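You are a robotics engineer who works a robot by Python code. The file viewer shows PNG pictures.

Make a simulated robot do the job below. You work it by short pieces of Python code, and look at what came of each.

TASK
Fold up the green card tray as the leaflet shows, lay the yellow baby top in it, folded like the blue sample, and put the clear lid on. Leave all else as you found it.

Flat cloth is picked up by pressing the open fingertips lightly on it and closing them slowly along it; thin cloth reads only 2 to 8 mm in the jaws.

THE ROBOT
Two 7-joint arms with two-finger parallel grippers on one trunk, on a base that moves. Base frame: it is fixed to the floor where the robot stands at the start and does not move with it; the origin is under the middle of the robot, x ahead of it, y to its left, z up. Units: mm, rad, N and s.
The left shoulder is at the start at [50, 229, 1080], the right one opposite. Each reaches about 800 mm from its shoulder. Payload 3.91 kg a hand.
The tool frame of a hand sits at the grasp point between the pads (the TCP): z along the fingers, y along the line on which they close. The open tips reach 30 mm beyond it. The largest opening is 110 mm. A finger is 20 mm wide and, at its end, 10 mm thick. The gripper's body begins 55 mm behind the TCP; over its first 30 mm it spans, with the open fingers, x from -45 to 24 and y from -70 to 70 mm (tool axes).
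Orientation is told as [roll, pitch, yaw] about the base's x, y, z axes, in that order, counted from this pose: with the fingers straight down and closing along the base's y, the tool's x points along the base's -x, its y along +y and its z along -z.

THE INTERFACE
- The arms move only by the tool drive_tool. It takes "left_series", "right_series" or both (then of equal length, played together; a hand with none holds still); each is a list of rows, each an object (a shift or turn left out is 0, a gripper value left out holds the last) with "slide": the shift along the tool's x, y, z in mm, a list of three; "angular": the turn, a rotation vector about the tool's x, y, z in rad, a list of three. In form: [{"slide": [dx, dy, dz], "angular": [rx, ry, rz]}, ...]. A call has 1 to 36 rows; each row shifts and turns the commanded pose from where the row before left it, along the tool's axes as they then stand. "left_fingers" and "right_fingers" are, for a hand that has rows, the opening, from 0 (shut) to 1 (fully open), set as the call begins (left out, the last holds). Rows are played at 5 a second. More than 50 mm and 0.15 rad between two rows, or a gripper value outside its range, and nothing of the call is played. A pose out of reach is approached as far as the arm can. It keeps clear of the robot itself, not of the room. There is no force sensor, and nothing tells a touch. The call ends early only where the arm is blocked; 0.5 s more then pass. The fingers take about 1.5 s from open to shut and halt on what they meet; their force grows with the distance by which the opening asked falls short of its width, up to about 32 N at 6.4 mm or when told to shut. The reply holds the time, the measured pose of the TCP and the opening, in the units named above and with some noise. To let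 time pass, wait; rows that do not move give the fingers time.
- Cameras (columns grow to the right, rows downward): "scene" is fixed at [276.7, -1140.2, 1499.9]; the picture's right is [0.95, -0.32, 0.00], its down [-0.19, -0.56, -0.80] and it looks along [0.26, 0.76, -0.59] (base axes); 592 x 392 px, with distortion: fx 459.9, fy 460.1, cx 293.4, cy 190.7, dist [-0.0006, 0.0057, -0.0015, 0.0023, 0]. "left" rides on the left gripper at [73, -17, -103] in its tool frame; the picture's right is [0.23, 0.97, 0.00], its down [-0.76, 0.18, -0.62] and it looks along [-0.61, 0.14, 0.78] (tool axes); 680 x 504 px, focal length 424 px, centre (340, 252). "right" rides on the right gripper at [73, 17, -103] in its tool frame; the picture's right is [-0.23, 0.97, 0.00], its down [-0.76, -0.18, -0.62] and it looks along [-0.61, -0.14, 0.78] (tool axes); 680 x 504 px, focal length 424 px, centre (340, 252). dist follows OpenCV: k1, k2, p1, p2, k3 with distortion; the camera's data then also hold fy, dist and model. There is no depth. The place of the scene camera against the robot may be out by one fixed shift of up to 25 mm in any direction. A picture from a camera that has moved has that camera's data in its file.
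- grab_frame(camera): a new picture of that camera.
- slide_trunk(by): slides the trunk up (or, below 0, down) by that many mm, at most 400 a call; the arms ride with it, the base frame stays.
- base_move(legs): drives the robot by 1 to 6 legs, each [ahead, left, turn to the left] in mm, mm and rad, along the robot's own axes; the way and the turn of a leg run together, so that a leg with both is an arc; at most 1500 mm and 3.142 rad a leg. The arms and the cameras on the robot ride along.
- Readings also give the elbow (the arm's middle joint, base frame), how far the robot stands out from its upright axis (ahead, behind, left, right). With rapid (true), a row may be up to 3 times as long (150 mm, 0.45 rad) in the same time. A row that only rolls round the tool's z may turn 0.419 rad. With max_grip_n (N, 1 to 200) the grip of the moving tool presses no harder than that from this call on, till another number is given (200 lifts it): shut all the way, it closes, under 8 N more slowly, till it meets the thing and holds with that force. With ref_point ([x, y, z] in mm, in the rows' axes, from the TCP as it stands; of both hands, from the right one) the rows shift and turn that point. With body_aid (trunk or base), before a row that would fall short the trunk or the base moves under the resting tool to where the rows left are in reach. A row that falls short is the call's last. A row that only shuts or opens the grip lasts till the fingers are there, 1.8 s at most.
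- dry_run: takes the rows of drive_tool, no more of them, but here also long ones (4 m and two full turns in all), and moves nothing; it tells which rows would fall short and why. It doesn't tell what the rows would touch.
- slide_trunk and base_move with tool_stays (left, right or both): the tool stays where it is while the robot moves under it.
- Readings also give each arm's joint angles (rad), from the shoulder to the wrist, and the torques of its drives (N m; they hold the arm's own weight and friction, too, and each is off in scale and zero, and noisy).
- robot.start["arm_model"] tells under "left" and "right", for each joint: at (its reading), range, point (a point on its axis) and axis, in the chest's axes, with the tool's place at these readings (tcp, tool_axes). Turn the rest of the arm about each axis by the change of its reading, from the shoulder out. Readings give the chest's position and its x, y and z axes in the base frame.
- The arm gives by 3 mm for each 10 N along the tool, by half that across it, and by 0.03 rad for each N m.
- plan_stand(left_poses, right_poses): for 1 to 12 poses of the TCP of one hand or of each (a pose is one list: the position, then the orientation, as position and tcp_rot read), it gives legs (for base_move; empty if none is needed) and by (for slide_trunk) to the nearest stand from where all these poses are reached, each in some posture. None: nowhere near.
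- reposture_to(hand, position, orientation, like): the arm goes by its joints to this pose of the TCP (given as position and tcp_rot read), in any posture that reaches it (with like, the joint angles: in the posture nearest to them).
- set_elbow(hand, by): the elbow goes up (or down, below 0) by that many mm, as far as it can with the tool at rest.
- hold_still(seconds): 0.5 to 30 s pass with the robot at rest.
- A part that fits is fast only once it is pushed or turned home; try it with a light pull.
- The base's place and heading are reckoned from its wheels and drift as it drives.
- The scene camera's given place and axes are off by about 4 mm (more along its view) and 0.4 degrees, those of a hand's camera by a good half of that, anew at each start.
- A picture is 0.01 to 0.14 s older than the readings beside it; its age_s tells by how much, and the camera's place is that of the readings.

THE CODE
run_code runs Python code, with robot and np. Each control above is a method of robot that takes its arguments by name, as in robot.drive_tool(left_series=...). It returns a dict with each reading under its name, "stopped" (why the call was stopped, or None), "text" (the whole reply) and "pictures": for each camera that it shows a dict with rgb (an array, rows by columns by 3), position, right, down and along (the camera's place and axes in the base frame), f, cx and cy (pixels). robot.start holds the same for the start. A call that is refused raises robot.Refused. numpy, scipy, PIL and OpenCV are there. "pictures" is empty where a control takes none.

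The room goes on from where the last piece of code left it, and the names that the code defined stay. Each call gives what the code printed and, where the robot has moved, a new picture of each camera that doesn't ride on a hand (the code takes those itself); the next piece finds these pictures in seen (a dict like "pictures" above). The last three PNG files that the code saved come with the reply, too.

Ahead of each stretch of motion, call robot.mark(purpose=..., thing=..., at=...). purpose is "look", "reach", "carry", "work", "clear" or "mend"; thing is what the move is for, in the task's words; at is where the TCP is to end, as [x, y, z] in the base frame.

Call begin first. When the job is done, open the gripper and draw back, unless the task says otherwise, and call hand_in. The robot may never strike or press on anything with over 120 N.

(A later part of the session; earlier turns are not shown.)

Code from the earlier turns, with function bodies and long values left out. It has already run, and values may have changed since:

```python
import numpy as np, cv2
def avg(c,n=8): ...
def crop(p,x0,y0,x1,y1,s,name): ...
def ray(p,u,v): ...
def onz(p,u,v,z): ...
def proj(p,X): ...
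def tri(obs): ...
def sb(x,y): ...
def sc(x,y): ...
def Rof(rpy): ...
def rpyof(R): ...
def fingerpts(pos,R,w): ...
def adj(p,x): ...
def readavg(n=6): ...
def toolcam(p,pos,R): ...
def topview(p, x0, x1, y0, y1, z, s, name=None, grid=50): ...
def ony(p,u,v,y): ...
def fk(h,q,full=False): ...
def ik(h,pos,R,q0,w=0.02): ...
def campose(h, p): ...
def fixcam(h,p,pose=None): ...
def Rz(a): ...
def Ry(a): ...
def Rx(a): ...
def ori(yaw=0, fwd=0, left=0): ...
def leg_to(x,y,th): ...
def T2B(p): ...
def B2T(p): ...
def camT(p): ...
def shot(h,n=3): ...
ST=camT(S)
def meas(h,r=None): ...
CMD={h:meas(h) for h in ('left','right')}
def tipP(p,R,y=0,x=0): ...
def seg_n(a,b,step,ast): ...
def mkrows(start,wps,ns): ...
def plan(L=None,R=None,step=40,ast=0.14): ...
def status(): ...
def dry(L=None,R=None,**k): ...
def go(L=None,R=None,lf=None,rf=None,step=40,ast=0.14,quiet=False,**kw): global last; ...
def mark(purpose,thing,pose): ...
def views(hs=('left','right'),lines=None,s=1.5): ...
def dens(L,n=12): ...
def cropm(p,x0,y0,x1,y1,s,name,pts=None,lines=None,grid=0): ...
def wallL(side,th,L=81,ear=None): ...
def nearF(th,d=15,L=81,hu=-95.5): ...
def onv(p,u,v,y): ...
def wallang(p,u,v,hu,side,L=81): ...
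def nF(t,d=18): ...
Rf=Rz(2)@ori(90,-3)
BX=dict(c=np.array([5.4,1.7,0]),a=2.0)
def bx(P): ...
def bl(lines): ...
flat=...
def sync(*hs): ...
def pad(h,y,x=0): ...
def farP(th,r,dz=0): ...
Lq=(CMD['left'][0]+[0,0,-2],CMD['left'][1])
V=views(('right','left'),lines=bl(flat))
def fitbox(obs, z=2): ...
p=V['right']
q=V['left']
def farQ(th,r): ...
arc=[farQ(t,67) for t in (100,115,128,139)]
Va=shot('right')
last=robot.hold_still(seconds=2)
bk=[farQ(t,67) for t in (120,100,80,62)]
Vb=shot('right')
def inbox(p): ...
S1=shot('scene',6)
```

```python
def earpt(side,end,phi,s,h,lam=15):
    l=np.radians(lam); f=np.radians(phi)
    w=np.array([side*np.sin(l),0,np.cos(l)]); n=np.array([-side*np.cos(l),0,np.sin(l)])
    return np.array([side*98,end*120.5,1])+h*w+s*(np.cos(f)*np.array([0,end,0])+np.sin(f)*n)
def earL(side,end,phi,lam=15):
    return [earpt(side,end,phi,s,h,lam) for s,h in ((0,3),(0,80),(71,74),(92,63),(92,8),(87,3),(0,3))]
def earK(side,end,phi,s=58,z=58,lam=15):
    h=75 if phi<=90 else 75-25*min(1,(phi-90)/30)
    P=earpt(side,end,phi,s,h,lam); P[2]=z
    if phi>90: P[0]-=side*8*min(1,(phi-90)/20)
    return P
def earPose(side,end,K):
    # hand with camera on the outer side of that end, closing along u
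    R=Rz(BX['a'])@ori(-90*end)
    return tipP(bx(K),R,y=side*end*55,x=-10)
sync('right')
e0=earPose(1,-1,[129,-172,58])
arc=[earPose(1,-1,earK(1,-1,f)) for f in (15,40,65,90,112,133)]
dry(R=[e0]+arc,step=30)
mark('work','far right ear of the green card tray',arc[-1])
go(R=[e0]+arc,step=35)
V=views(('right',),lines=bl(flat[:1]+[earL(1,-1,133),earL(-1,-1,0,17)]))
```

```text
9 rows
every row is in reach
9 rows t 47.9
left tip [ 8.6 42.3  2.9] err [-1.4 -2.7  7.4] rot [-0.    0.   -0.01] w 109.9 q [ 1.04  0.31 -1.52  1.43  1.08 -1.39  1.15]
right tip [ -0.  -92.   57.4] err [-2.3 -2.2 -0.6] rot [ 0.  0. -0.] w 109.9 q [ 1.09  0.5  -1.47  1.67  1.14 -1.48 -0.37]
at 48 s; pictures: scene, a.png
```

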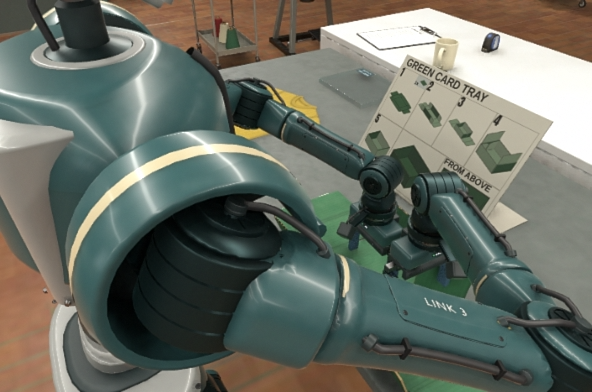

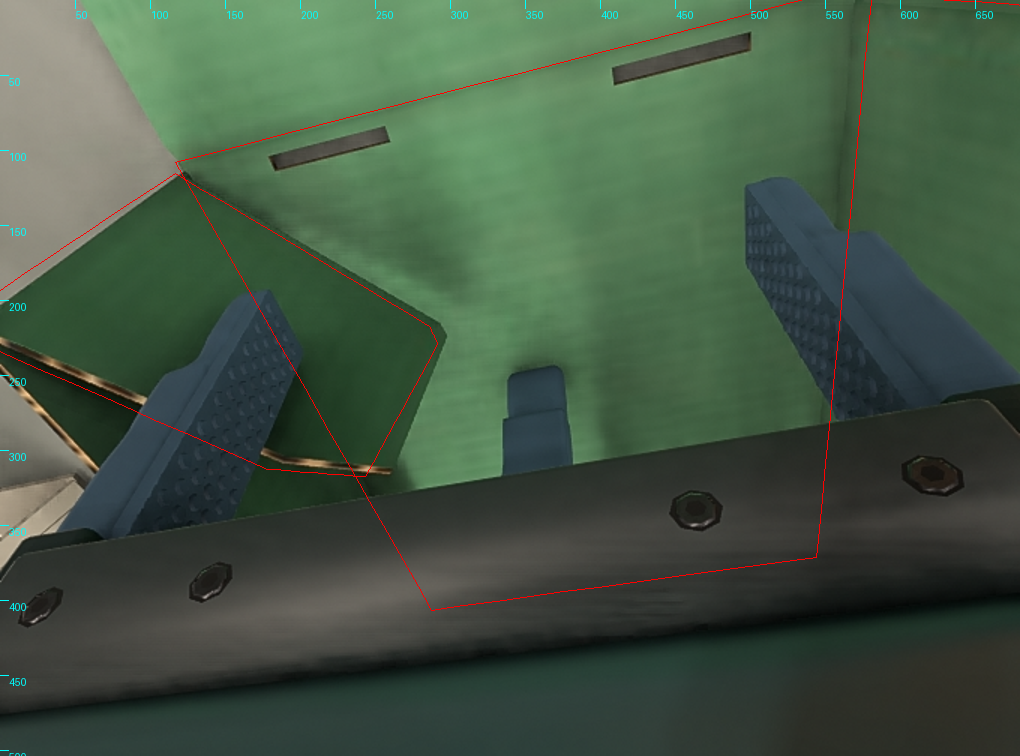

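```python
more=earPose(1,-1,earK(1,-1,144))
go(R=[more],step=12,quiet=True); status()
b1=earPose(1,-1,[58,-120,60]); b2=earPose(-1,-1,[-70,-168,80]); b3=earPose(-1,-1,[-105,-176,94]); b4=earPose(-1,-1,[-134,-176,90]); e0=earPose(-1,-1,[-133,-176,60])
mark('reach','near right ear of the green card tray',e0)
go(R=[b1,b2,b3,b4,e0],step=35)
Va=shot('right'); cropm(Va,0,0,680,504,1.5,'b.png',lines=bl(flat[:1]+[earL(1,-1,72),earL(-1,-1,0,17)]),grid=50)
```

```text
left tip [ 8.6 42.3  2.9] err [-1.4 -2.7  7.4] rot [-0.    0.   -0.01] w 109.9 q [ 1.04  0.31 -1.52  1.43  1.08 -1.39  1.15]
right tip [  8.6 -84.1  57.1] err [-1.9 -1.5 -0.9] rot [-0. -0. -0.] w 109.9 q [ 1.1   0.46 -1.46  1.62  1.15 -1.48 -0.39]
8 rows t 50.5
left tip [ 8.6 42.3  2.9] err [-1.4 -2.7  7.4] rot [-0.    0.   -0.01] w 109.9 q [ 1.03  0.31 -1.52  1.43  1.08 -1.39  1.15]
right tip [ -88.  -185.1   60.6] err [-3.3 -2.2  0.6] rot [ 0. -0. -0.] w 109.9 q [ 1.    0.89 -1.48  2.1   1.08 -1.44 -0.32]
at 50 s; pictures: scene, b.png
```

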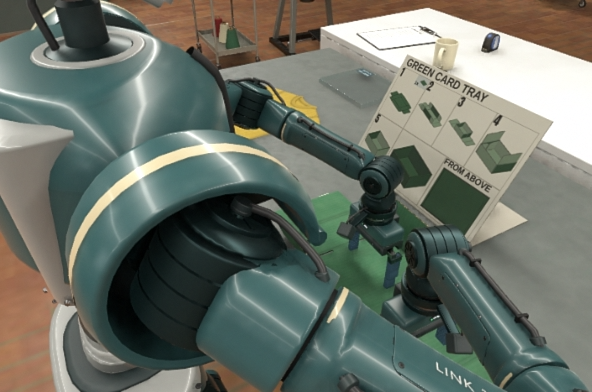

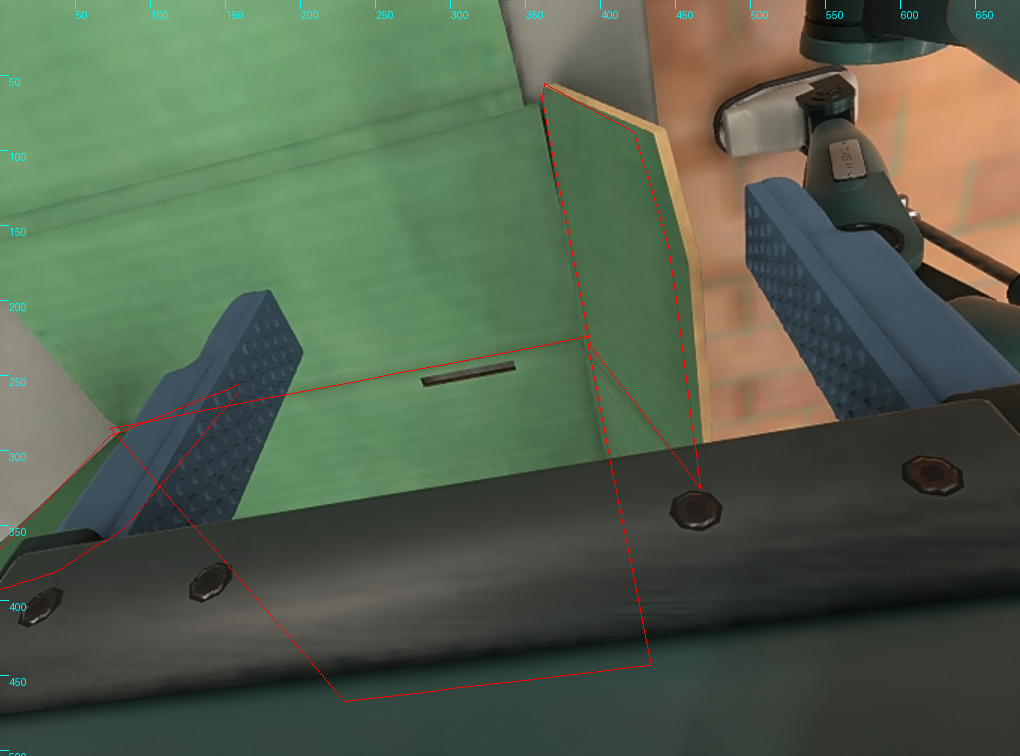

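```python
arc=[earPose(-1,-1,earK(-1,-1,f,lam=17)+[2.5,2,0]) for f in (15,40,65,90,112,130,143)]
mark('work','near right ear of the green card tray',arc[-1])
go(R=arc,step=35)
Va=shot('right'); cropm(Va,0,0,680,504,1.5,'b.png',lines=bl(flat[:1]+[earL(1,-1,133),earL(-1,-1,140,17)]),grid=50)
```

```text
7 rows t 52.2
left tip [ 8.8 42.2  2.9] err [-1.1 -2.8  7.4] rot [-0.  0. -0.] w 109.7 q [ 1.03  0.31 -1.52  1.43  1.08 -1.39  1.15]
right tip [-19.  -81.9  55.2] err [-0.8 -1.3 -2.8] rot [-0. -0. -0.] w 109.9 q [ 1.08  0.5  -1.48  1.73  1.12 -1.49 -0.31]
at 52 s; pictures: scene, b.png
```

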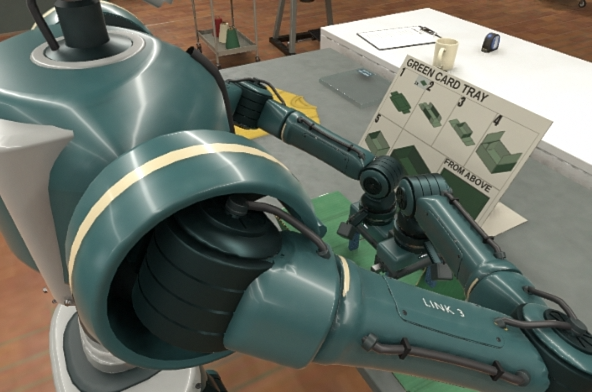

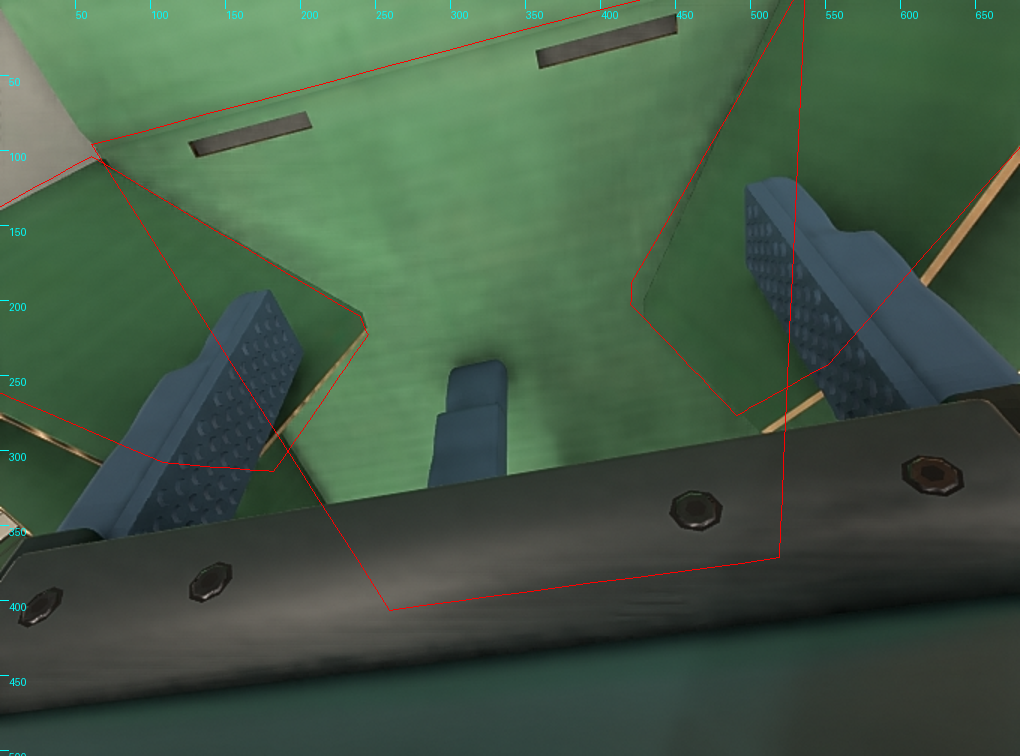

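```python
Rh_=Rz(BX['a'])@ori(90); R0_=Rz(BX['a'])@ori(0)
def Ipose(P,R=None,w=110): return tipP(bx(P),R0_ if R is None else R,y=-w/2-5)
Rw=[tipP(bx([-14,-125,66]),Rh_),tipP(bx([-8,-148,88]),Rh_),tipP(bx([-4,-128,106]),Rh_),tipP(bx([2,-78,102]),Rh_),tipP(bx([2,-68,60]),Rh_),tipP(bx([2,-68,14]),Rh_)]
Lw=[(CMD['left'][0]+[0,0,45],CMD['left'][1]),Ipose([25,0,98]),Ipose([70,100,108]),Ipose([125,178,100]),Ipose([141,184,88]),Ipose([141,184,58])]
dry(L=Lw,R=Rw)
mark('reach','far left ear of the green card tray',Lw[-1])
go(L=Lw,R=Rw,step=45)
V=views(lines=bl(flat[:1]+[earL(1,-1,70),earL(-1,-1,70,19),earL(1,1,0),earL(-1,1,0,19)]))
```

```text
12 rows
every row is in reach
11 rows t 55.8
left tip [143.8 240.5  59.9] err [ 0.1 -1.6  1.9] rot [-0. -0. -0.] w 110.0 q [ 1.19  0.52 -1.39  1.03  1.29 -1.39  0.48]
right tip [ -0.9 -69.2  12.4] err [ 1.2 -2.5 -1.6] rot [ 0. -0. -0.] w 109.9 q [ 1.02  0.41 -1.5   1.56  1.07 -1.42 -0.38]
at 56 s; pictures: scene, a.png, b.png
```

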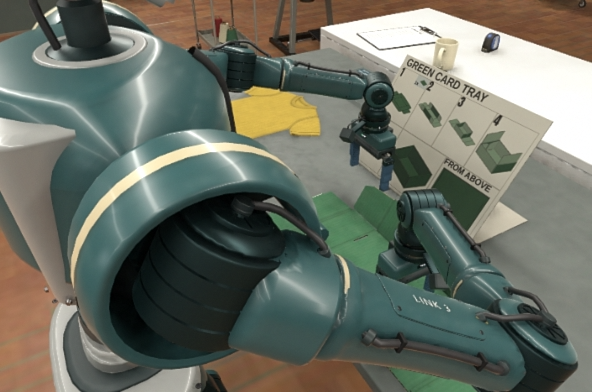

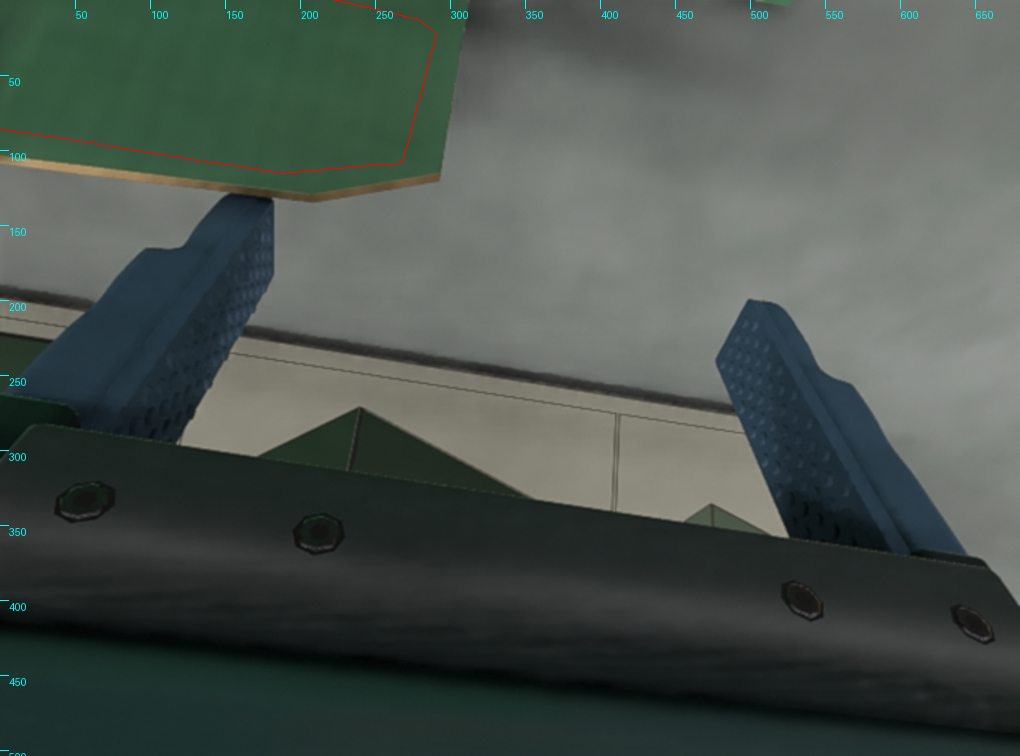

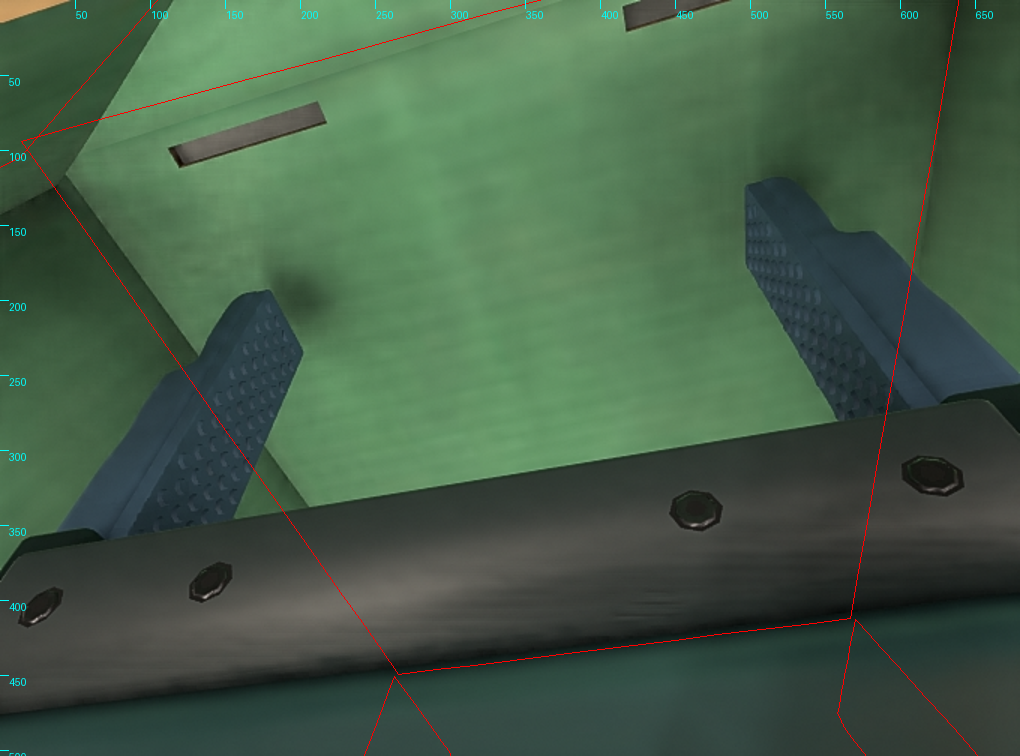

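```python
p=V['right']
fitbox([(p,116,105,(69.7,-116.5)),(p,214.7,74.5,(33.3,-116.5)),(p,416.5,13,(-33.3,-116.5))])
q=inbox(V['left']); print(wallang(q,293,119,98,1,63),wallang(q,208,132,98,1,74))
Rh_=Rz(BX['a'])@ori(90); R0_=Rz(BX['a'])@ori(0)
Rp=(CMD['right'][0]+[0,0,-17.5],CMD['right'][1])
mark('reach','green card tray',Rp)
go(R=[Rp],step=9)
def earI(side,phi,s=60,z=58,lam=15,end=1):
    h=75 if phi<=90 else 75-25*min(1,(phi-90)/30)
    P=earpt(side,end,phi,s,h,lam); P[2]=z; f=np.radians(phi)
    return P+[side*10*np.cos(f),end*7*np.sin(f),0]
arc=[Ipose(earI(1,f)) for f in (15,40,65,90,112,130,143)]
mark('work','far left ear of the green card tray',arc[-1])
go(L=arc,step=35)
V=views(lines=bl(flat[:1]+[earL(1,1,140),earL(-1,1,0,19)]))
```

```text
box [-8.9   3.36] 0.92 res [[0.5, -0.0], [0.4, 0.1], [-0.9, -0.0]]
(np.float64(55.1), array([134.04, 213.39,  52.67])) (np.float64(56.1), array([139.24, 187.86,  62.44]))
2 rows t 56.7
left tip [142.2 240.2  60.3] err [-1.4 -2.   2.3] rot [-0. -0. -0.] w 110.0 q [ 1.19  0.52 -1.39  1.03  1.29 -1.39  0.48]
right tip [ -2.  -68.7   2. ] err [ 0.2 -2.   5.5] rot [ 0. -0. -0.] w 109.8 q [ 1.01  0.4  -1.51  1.53  1.06 -1.4  -0.39]
8 rows t 59.3
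left tip [ 55.6 138.7  59. ] err [-1.4 -2.5  1. ] rot [-0.  0. -0.] w 110.0 q [ 1.12  0.52 -1.42  1.48  1.19 -1.45  0.96]
right tip [ -1.9 -68.6   2. ] err [ 0.2 -1.9  5.5] rot [ 0. -0. -0.] w 109.8 q [ 1.01  0.4  -1.51  1.53  1.06 -1.4  -0.39]
at 59 s; pictures: scene, a.png, b.png
```

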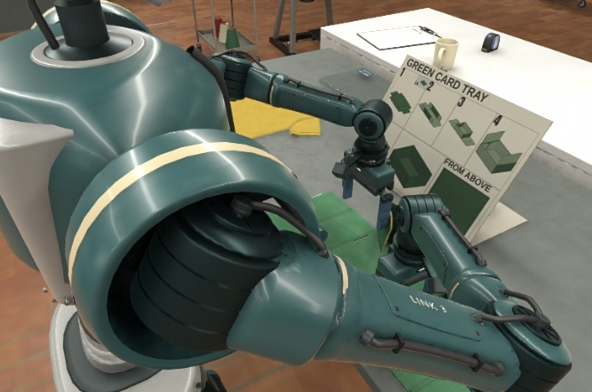

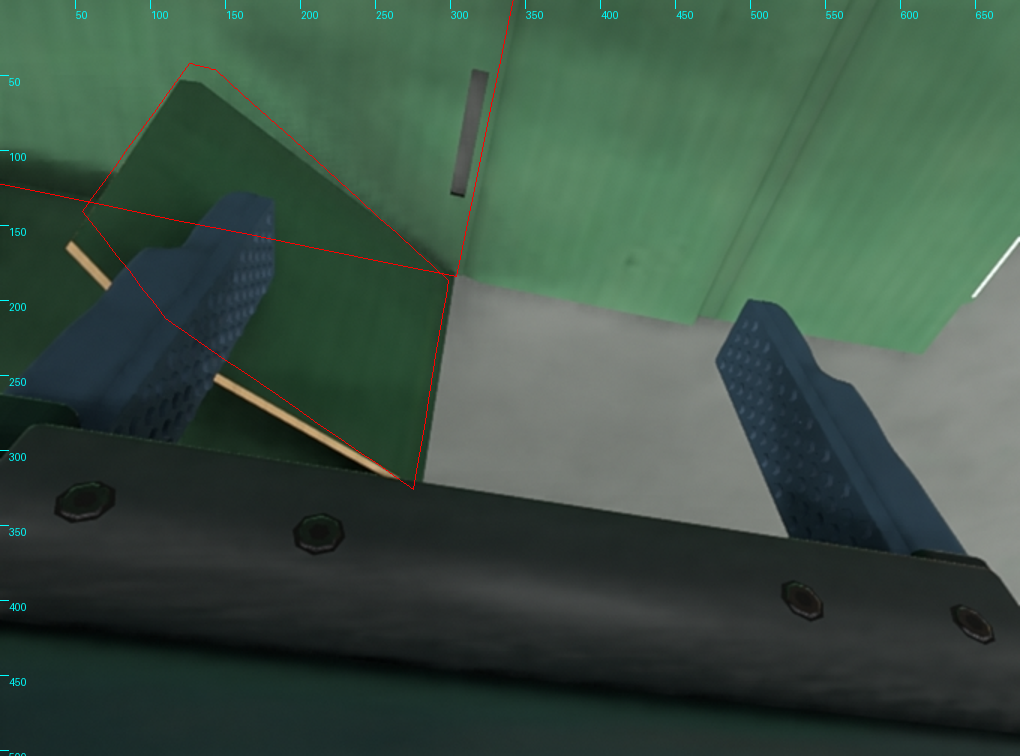

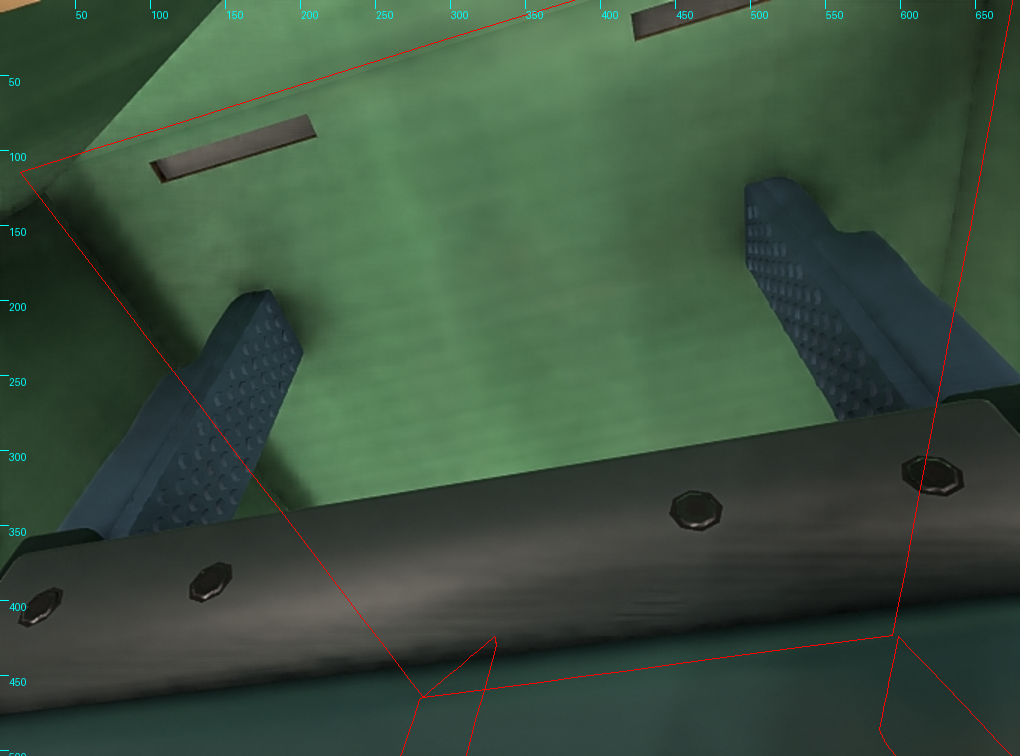

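```python
Lw=[Ipose([54,135,60]),Ipose([35,172,68]),Ipose([-70,184,92]),Ipose([-125,184,94]),Ipose([-144,183,84]),Ipose([-143,182,60])]
arc=[Ipose(earI(-1,f,lam=18)+[1,2,0]) for f in (15,40,65,90,112,130,143)]
dry(L=Lw+arc)
mark('reach','near left ear of the green card tray',Lw[-1])
go(L=Lw,step=45)
Va=shot('left'); cropm(Va,0,0,680,504,1.5,'b.png',lines=bl(flat[:1]+[earL(1,1,70),earL(-1,1,0,19)]),grid=50)
mark('work','near left ear of the green card tray',arc[-1])
go(L=arc,step=35)
V=views(('left',),lines=bl(flat[:1]+[earL(1,1,70),earL(-1,1,140,19)]))
```

```text
18 rows
every row is in reach
10 rows t 61.8
left tip [-156.3  239.8   61.6] err [-0.4 -3.1  1.6] rot [-0.    0.   -0.01] w 109.1 q [ 0.88  1.17 -1.48  2.32  1.01 -1.36  1.2 ]
right tip [ -0.2 -69.    2.7] err [ 2.  -2.2  6.2] rot [-0. -0. -0.] w 109.1 q [ 1.02  0.4  -1.52  1.52  1.07 -1.38 -0.39]
7 rows t 64.2
left tip [-81.  140.6  57.1] err [ 0.3 -0.4 -0.9] rot [-0. -0. -0.] w 110.2 q [ 1.01  0.74 -1.49  2.03  1.07 -1.49  1.31]
right tip [  1.  -70.7   3.4] err [ 3.1 -3.9  6.9] rot [-0.   -0.    0.01] w 109.5 q [ 1.03  0.4  -1.52  1.53  1.07 -1.39 -0.39]
at 64 s; pictures: scene, b.png, a.png
```

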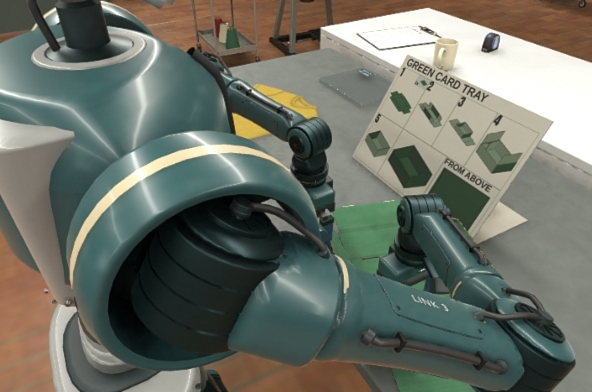

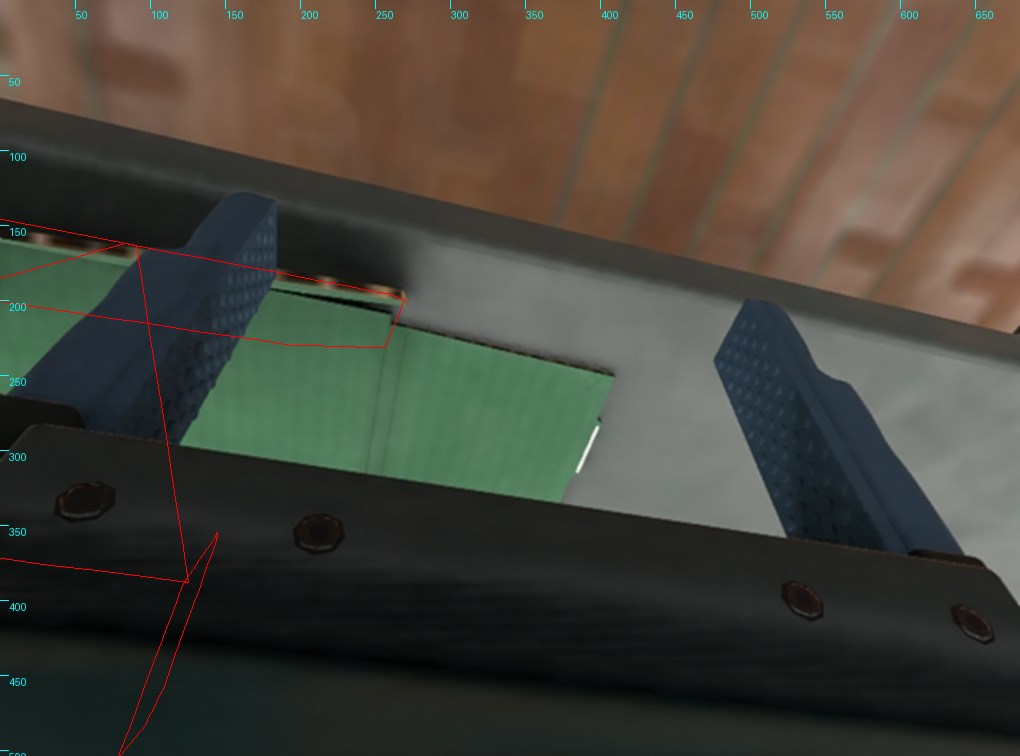

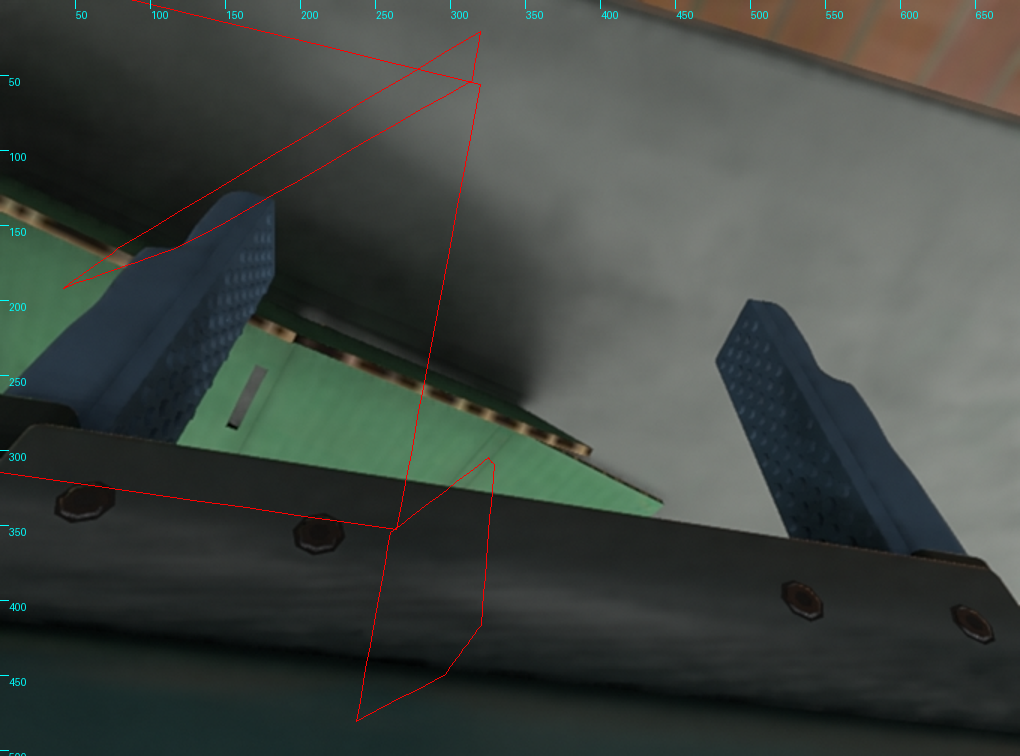

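```python
print(last['text'])
V=views(('right','left'),lines=None)
S1=shot('scene',6); cropm(S1,280,130,592,392,4,'c.png',grid=20)
```

```text
t: 64.2
left_position: [553.5, -463.1, 907.1]
left_tcp_rot: [-0.001, 0.0, 0.186]
left_grip_width: 110.2
left_joint angles: [1.012, 0.737, -1.487, 2.03, 1.073, -1.491, 1.307]
left_joint torques: [11.79, 2.24, 6.51, 1.02, 0.15, 0.32, -0.17]
left_elbow: [413.1, -198.6, 1132.8]
right_position: [670.0, -657.5, 853.4]
right_tcp_rot: [-0.001, 0.001, 1.726]
right_grip_width: 109.5
right_joint angles: [1.026, 0.403, -1.525, 1.527, 1.072, -1.389, -0.391]
right_joint torques: [5.17, -2.37, 1.17, 2.51, 0.57, 0.9, 0.23]
right_elbow: [584.7, -937.8, 1107.8]
left joints allow a turn about the tool's z of: [4.538, -2.094]
trunk travel left (down, up): [-479.0, 24.0]
robot x, y, heading: [230.7, -665.6, 0.177]
stands out: [503.0, 295.0, 483.0, 393.0]
chest position: [229.6, -664.1, 1257.4]
chest axes: [[0.9849, 0.1732, 0.0011], [-0.1732, 0.9849, 0.0003], [-0.001, -0.0005, 1.0]]
at 64 s; pictures: a.png, b.png, c.png
```

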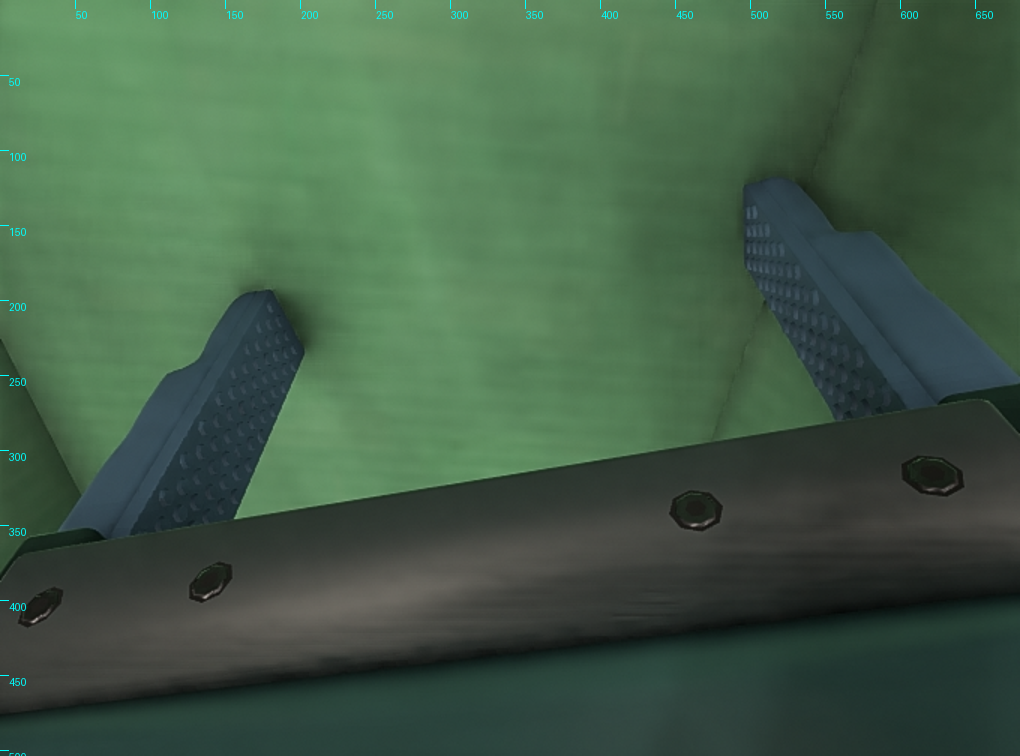

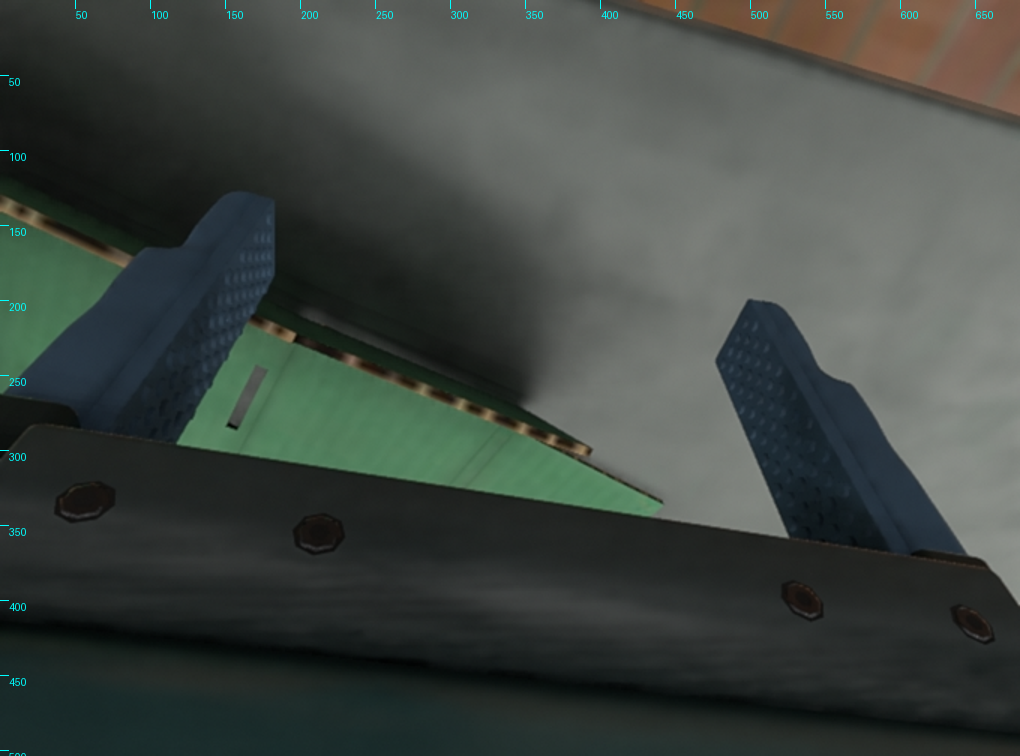

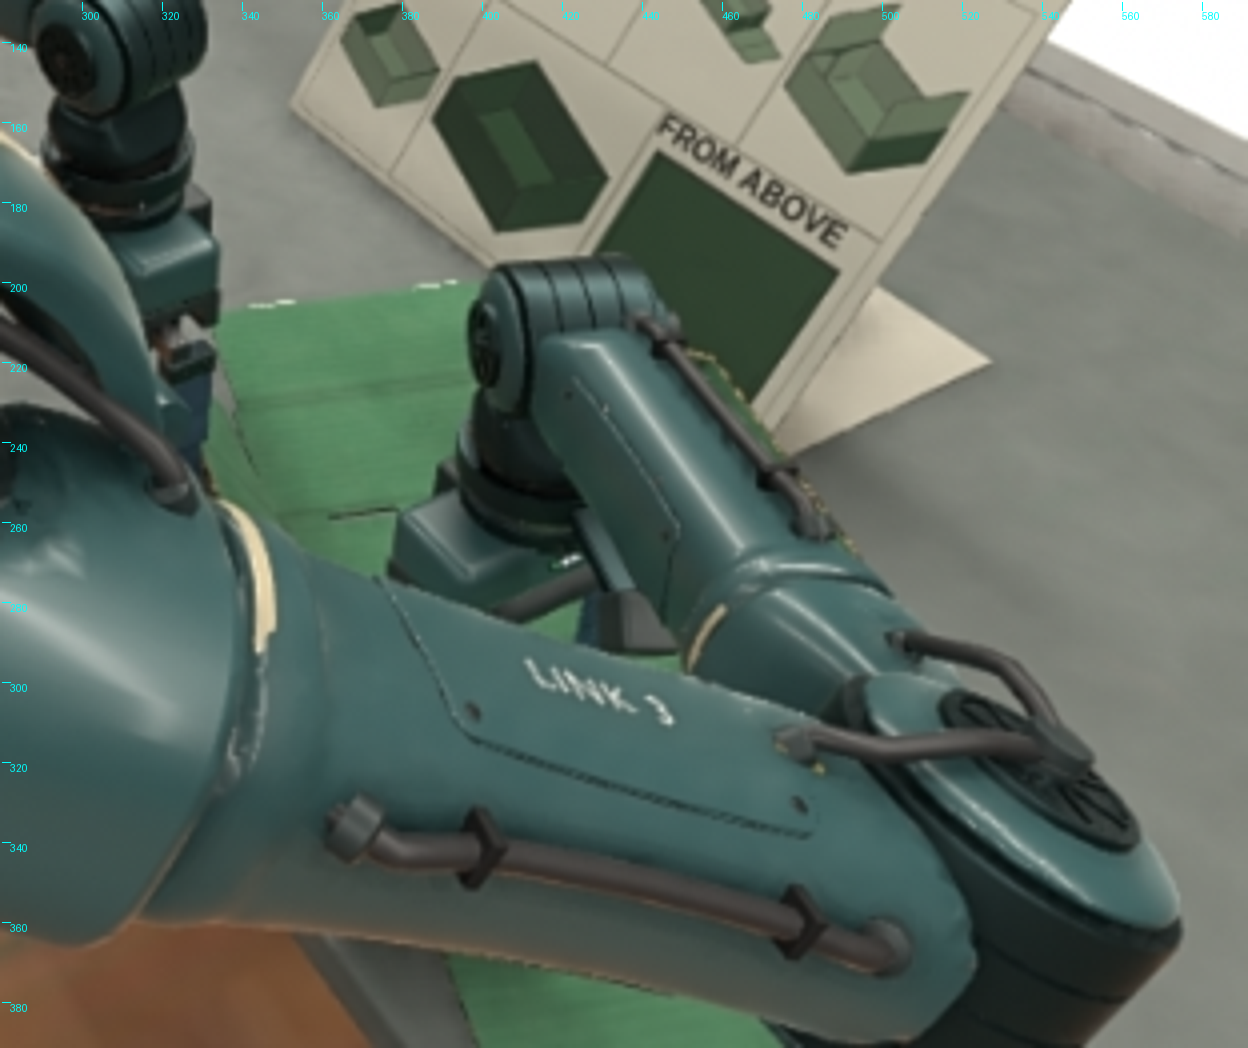

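```python
oldBX=dict(BX)
print('before sweep',wallang(inbox(Va),268,196,-98,-1,63), onv(inbox(Va),268,196,212.5), onz(inbox(Va),409,250,2))
p=V['left']; pr=V['right']
fitbox([(p,174,244,(-69.7,116.5)),(p,154.5,285.5,(-33.3,116.5)),(p,441,334.5,(-91,293.5))])
q=inbox(p); print(onv(q,394,300,212.5),onv(q,196,225,120.5), q['position'])
qr=inbox(pr); print(onz(qr,583,0,2),onz(qr,474,295,2),onz(qr,0,226,2),onz(qr,54,330,2))
for h in ('left','right'):
    for y in (-55,55): print(h,Rz(BX['a']).T@(pad(h,y)-BX['c']))
cropm(p,0,0,680,504,1.5,'a.png',lines=bl(flat[:1]+[earL(-1,1,0,25),wallL(-1,65)]),grid=50)
cropm(Va,0,100,440,340,3,'b.png',grid=20)
```

```text
before sweep (np.float64(58.0), array([-131.42,  214.72,   54.4 ])) [-110.07  212.5    20.33] [-80.7  294.62   2.  ]
box [ 35.02 -66.02] -18.27 res [[0.1, -0.8], [-0.2, -1.0], [0.1, 1.8]]
[-136.44  212.5    50.94] [-174.7   120.5   108.35] [-238.99  118.66  187.88]
[-97.06 -75.37   2.  ] [-97.26  37.1    2.  ] [93.99 13.7   2.  ] [93.83 73.26  2.  ]
left [-156.85  107.88   57.2 ]
left [-192.95  211.8    57.  ]
right [21.64  1.37  3.5 ]
right [-83.32 -31.6    3.3 ]
at 64 s; pictures: a.png, b.png
```

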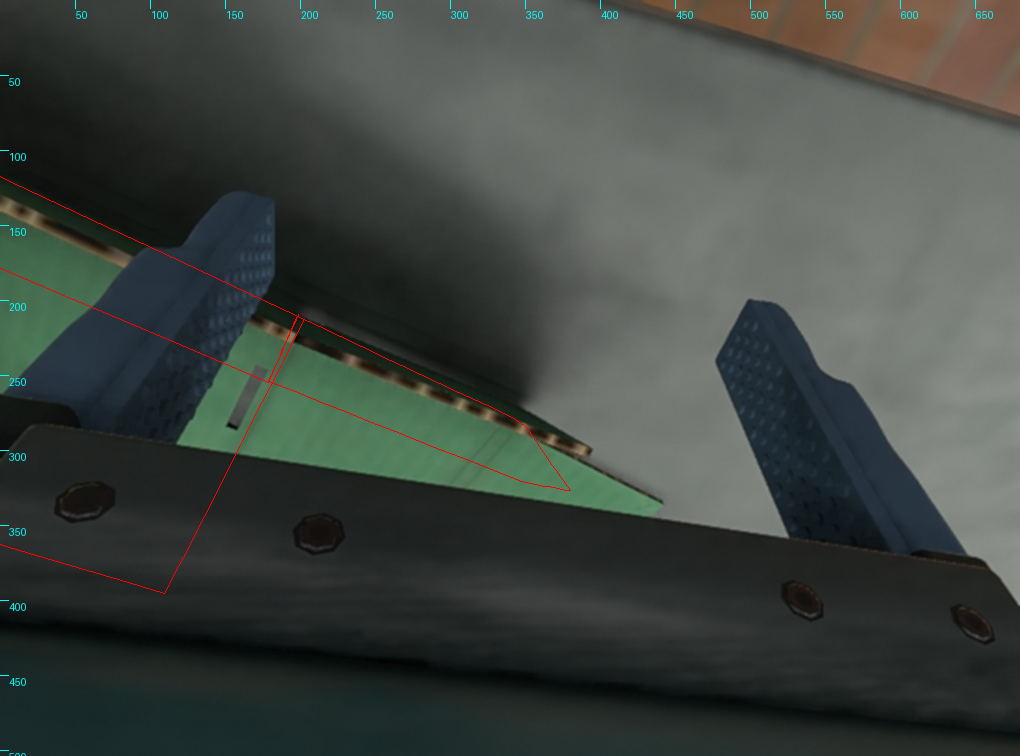

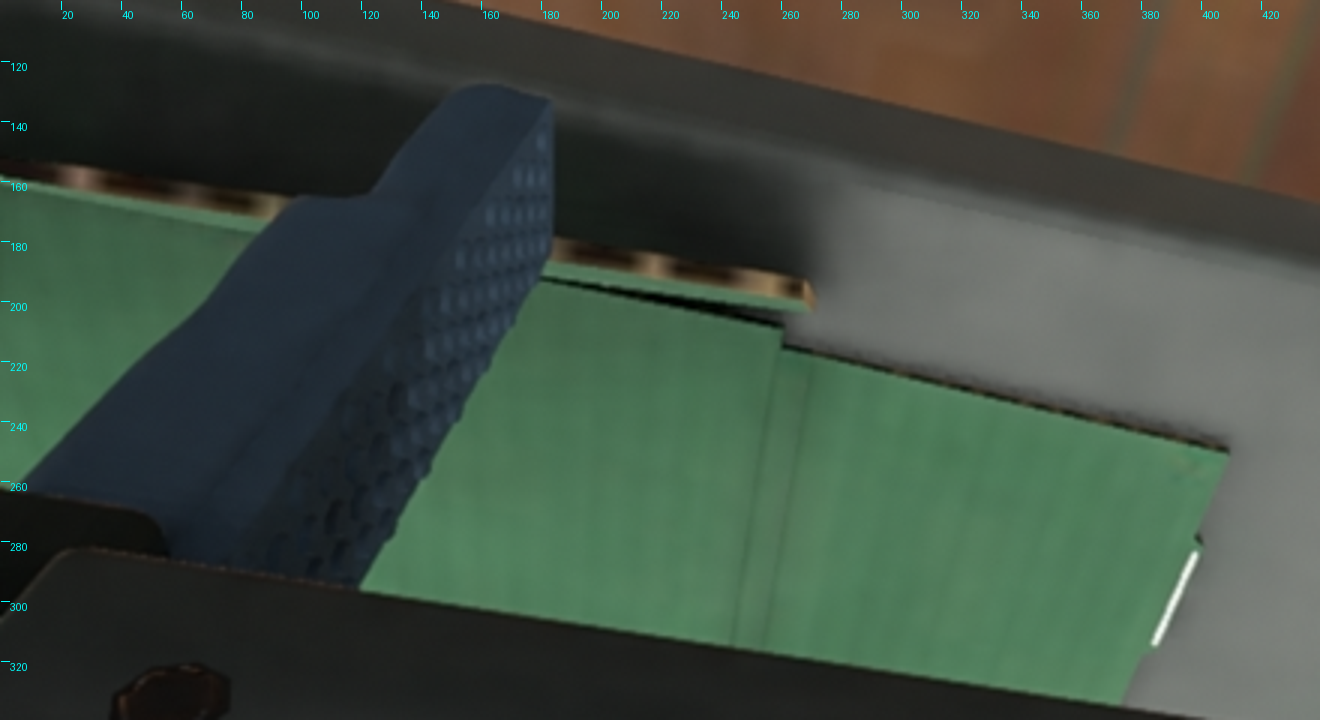

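```python
def shot(h,n=3):
    if h!='scene': return camT(fixcam(h,avg(h,n)))
    q=dict(ST); q['rgb']=avg('scene',n)['rgb']; return q
S1=shot('scene',10)
endflat=[[(-96,123,2),(-96,206,2),(96,206,2),(96,123,2)],[(-93,212,2),(-91,293.5,2),(91,293.5,2),(93,212,2)],[(-93,-212,2),(-91,-293.5,2),(91,-293.5,2),(93,-212,2)]]
cropm(S1,310,170,560,392,6,'a.png',lines=bl(flat[:1]+endflat+[wallL(1,58),wallL(1,75)]),grid=20)
cropm(S1,420,190,520,290,10,'b.png',grid=10)
```

```text
at 64 s; pictures: a.png, b.png
```

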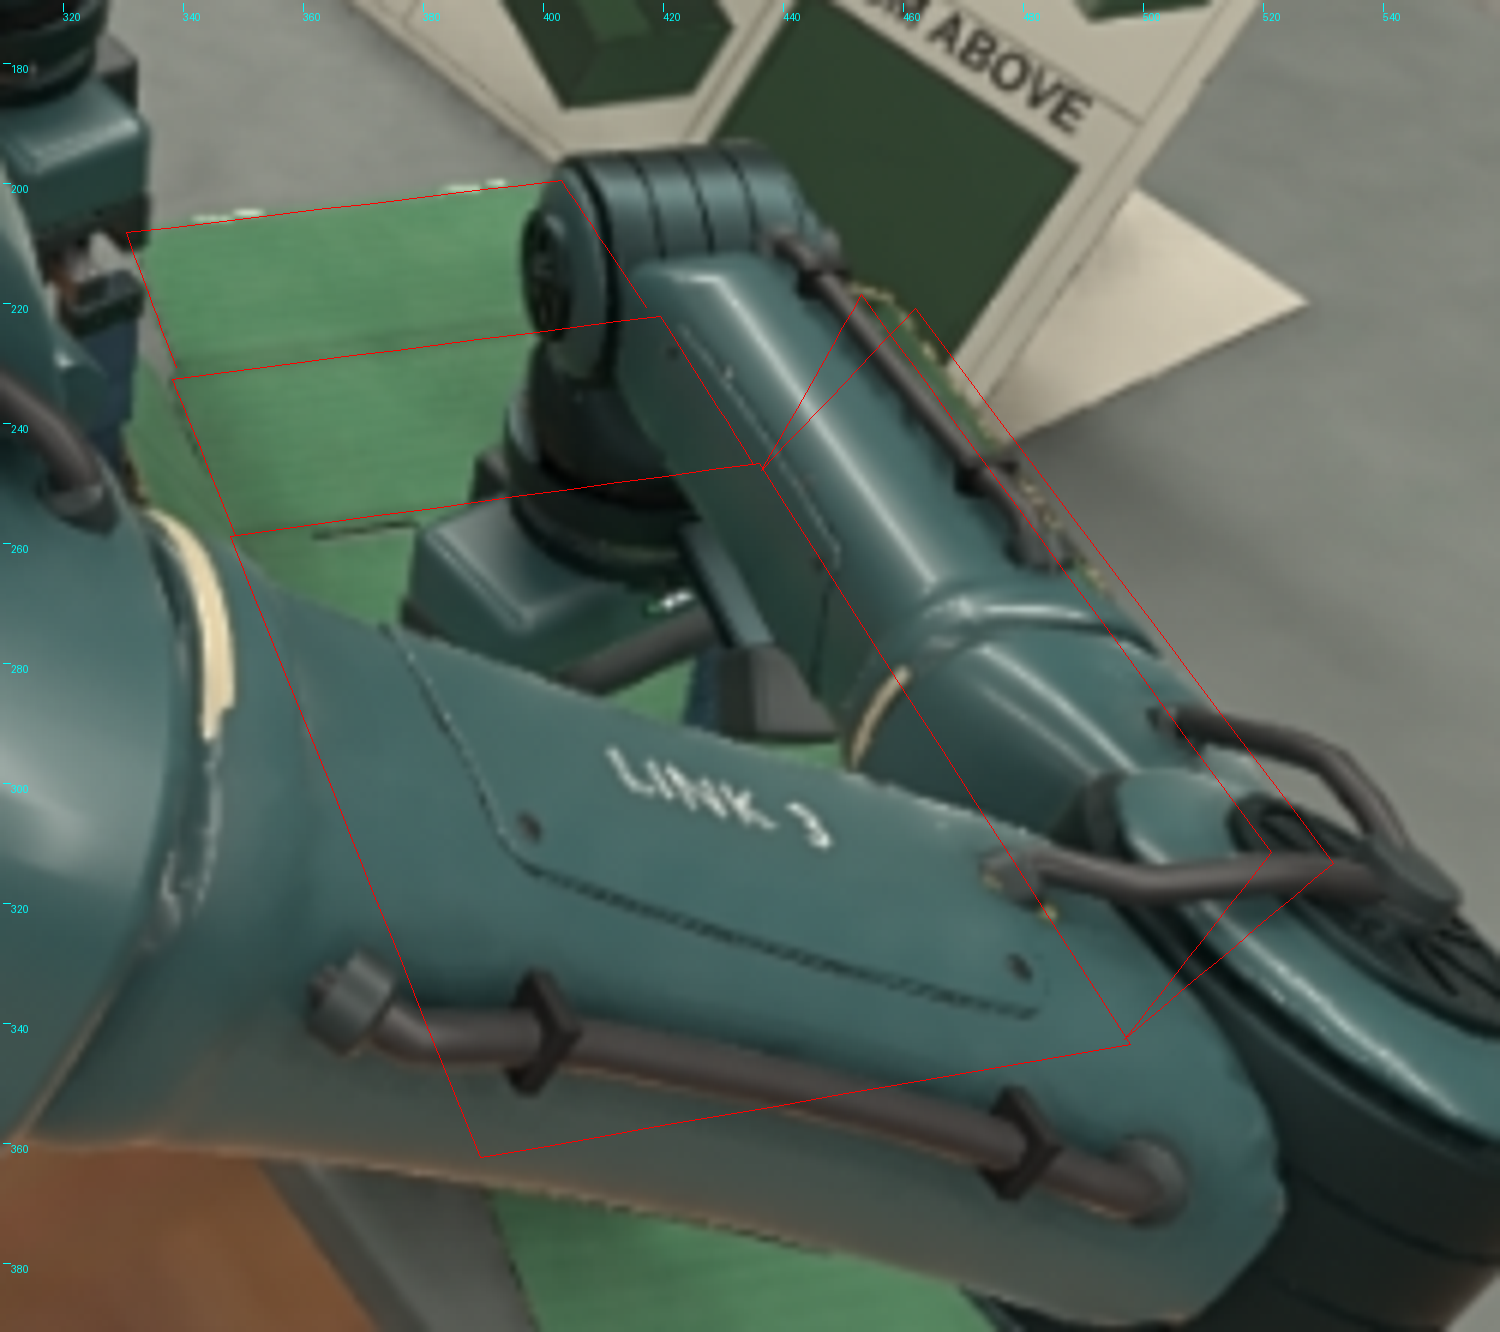

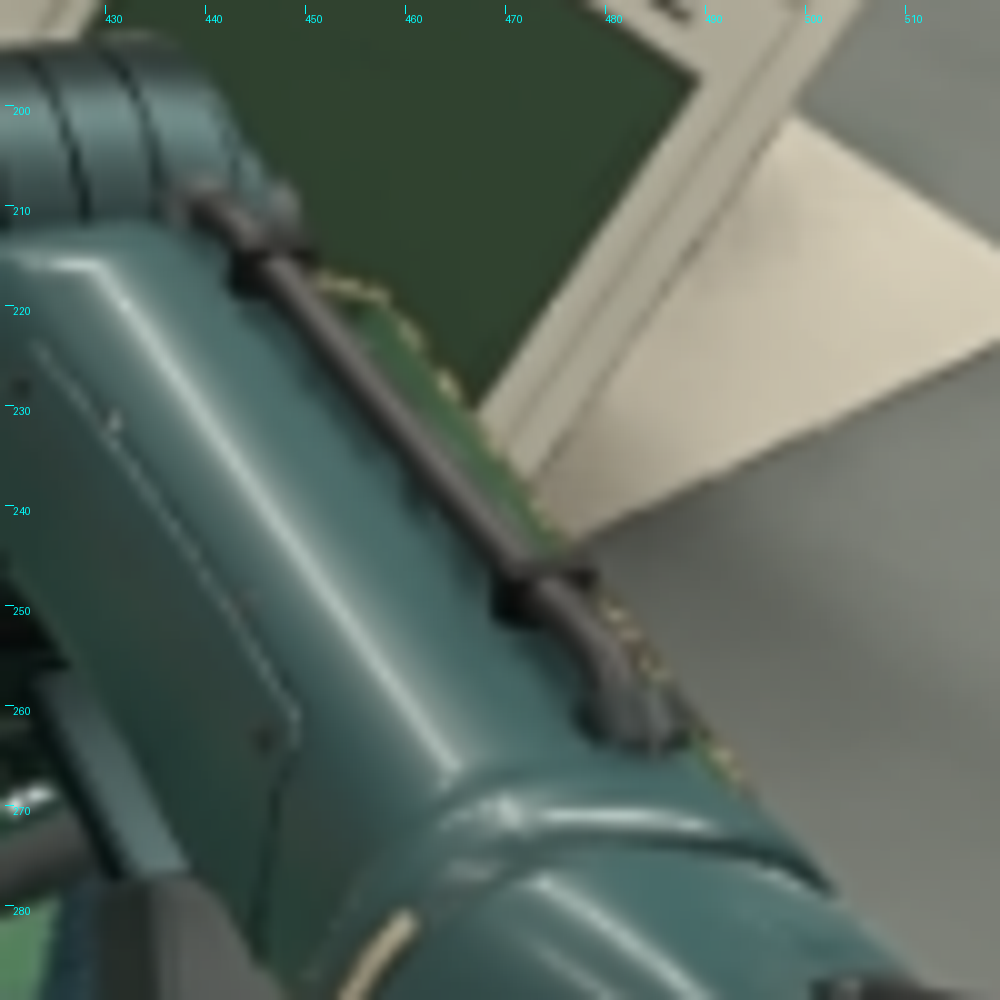

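```python
def boxat(c,a,P): return Rz(a)@np.array(P,float)+np.array([c[0],c[1],0])
c1,a1=BX['c'][:2].copy(),BX['a']; c2,a2=np.array([12.,0]),0.
def Rhold(c,a,z): return tipP(boxat(c,a,[0,-55,z]),Rz(a)@ori(90))
def Lwait(c,a,z,u=-180): return tipP(boxat(c,a,[u,103,z]),ori(0),y=-60)
mark('mend','green card tray',Rhold(c2,a2,-6))
go(L=[Lwait(c1,a1,56),Lwait(c1,a1,44)],R=[(CMD['right'][0]+[0,0,14],CMD['right'][1]),Rhold(c1,a1,10),Rhold(c1,a1,-6)],step=18)
ks=[0.25,0.5,0.75,1]
go(L=[Lwait(c1+(c2-c1)*k,a1+(a2-a1)*k,44) for k in ks],R=[Rhold(c1+(c2-c1)*k,a1+(a2-a1)*k,-6) for k in ks],step=14)
BX['c']=np.r_[c2,0]; BX['a']=a2
V=views(lines=bl(flat[:1]+endflat+[wallL(-1,54),earL(-1,1,0,36)]))
```

```text
6 rows t 65.8
left tip [-103.8  148.6   43.3] err [-0.2  0.4 -0.7] rot [ 0.  0. -0.] w 110.2 q [ 0.96  0.78 -1.52  2.09  1.01 -1.46  1.32]
right tip [  17.5 -119.6    3.2] err [-0.3 -1.3  9.2] rot [-0.   -0.   -0.01] w 110.4 q [ 1.    0.51 -1.45  1.52  1.08 -1.38 -0.21]
8 rows t 68.3
left tip [-169.   162.3   43.7] err [-1.  -0.7 -0.3] rot [ 0.  0. -0.] w 110.2 q [ 0.88  0.88 -1.56  2.3   0.89 -1.48  1.44]
right tip [ 14.6 -57.9   3. ] err [ 2.6 -2.8  9. ] rot [-0.    0.   -0.01] w 110.4 q [ 1.03  0.35 -1.52  1.44  1.09 -1.38 -0.43]
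at 68 s; pictures: scene, a.png, b.png
```

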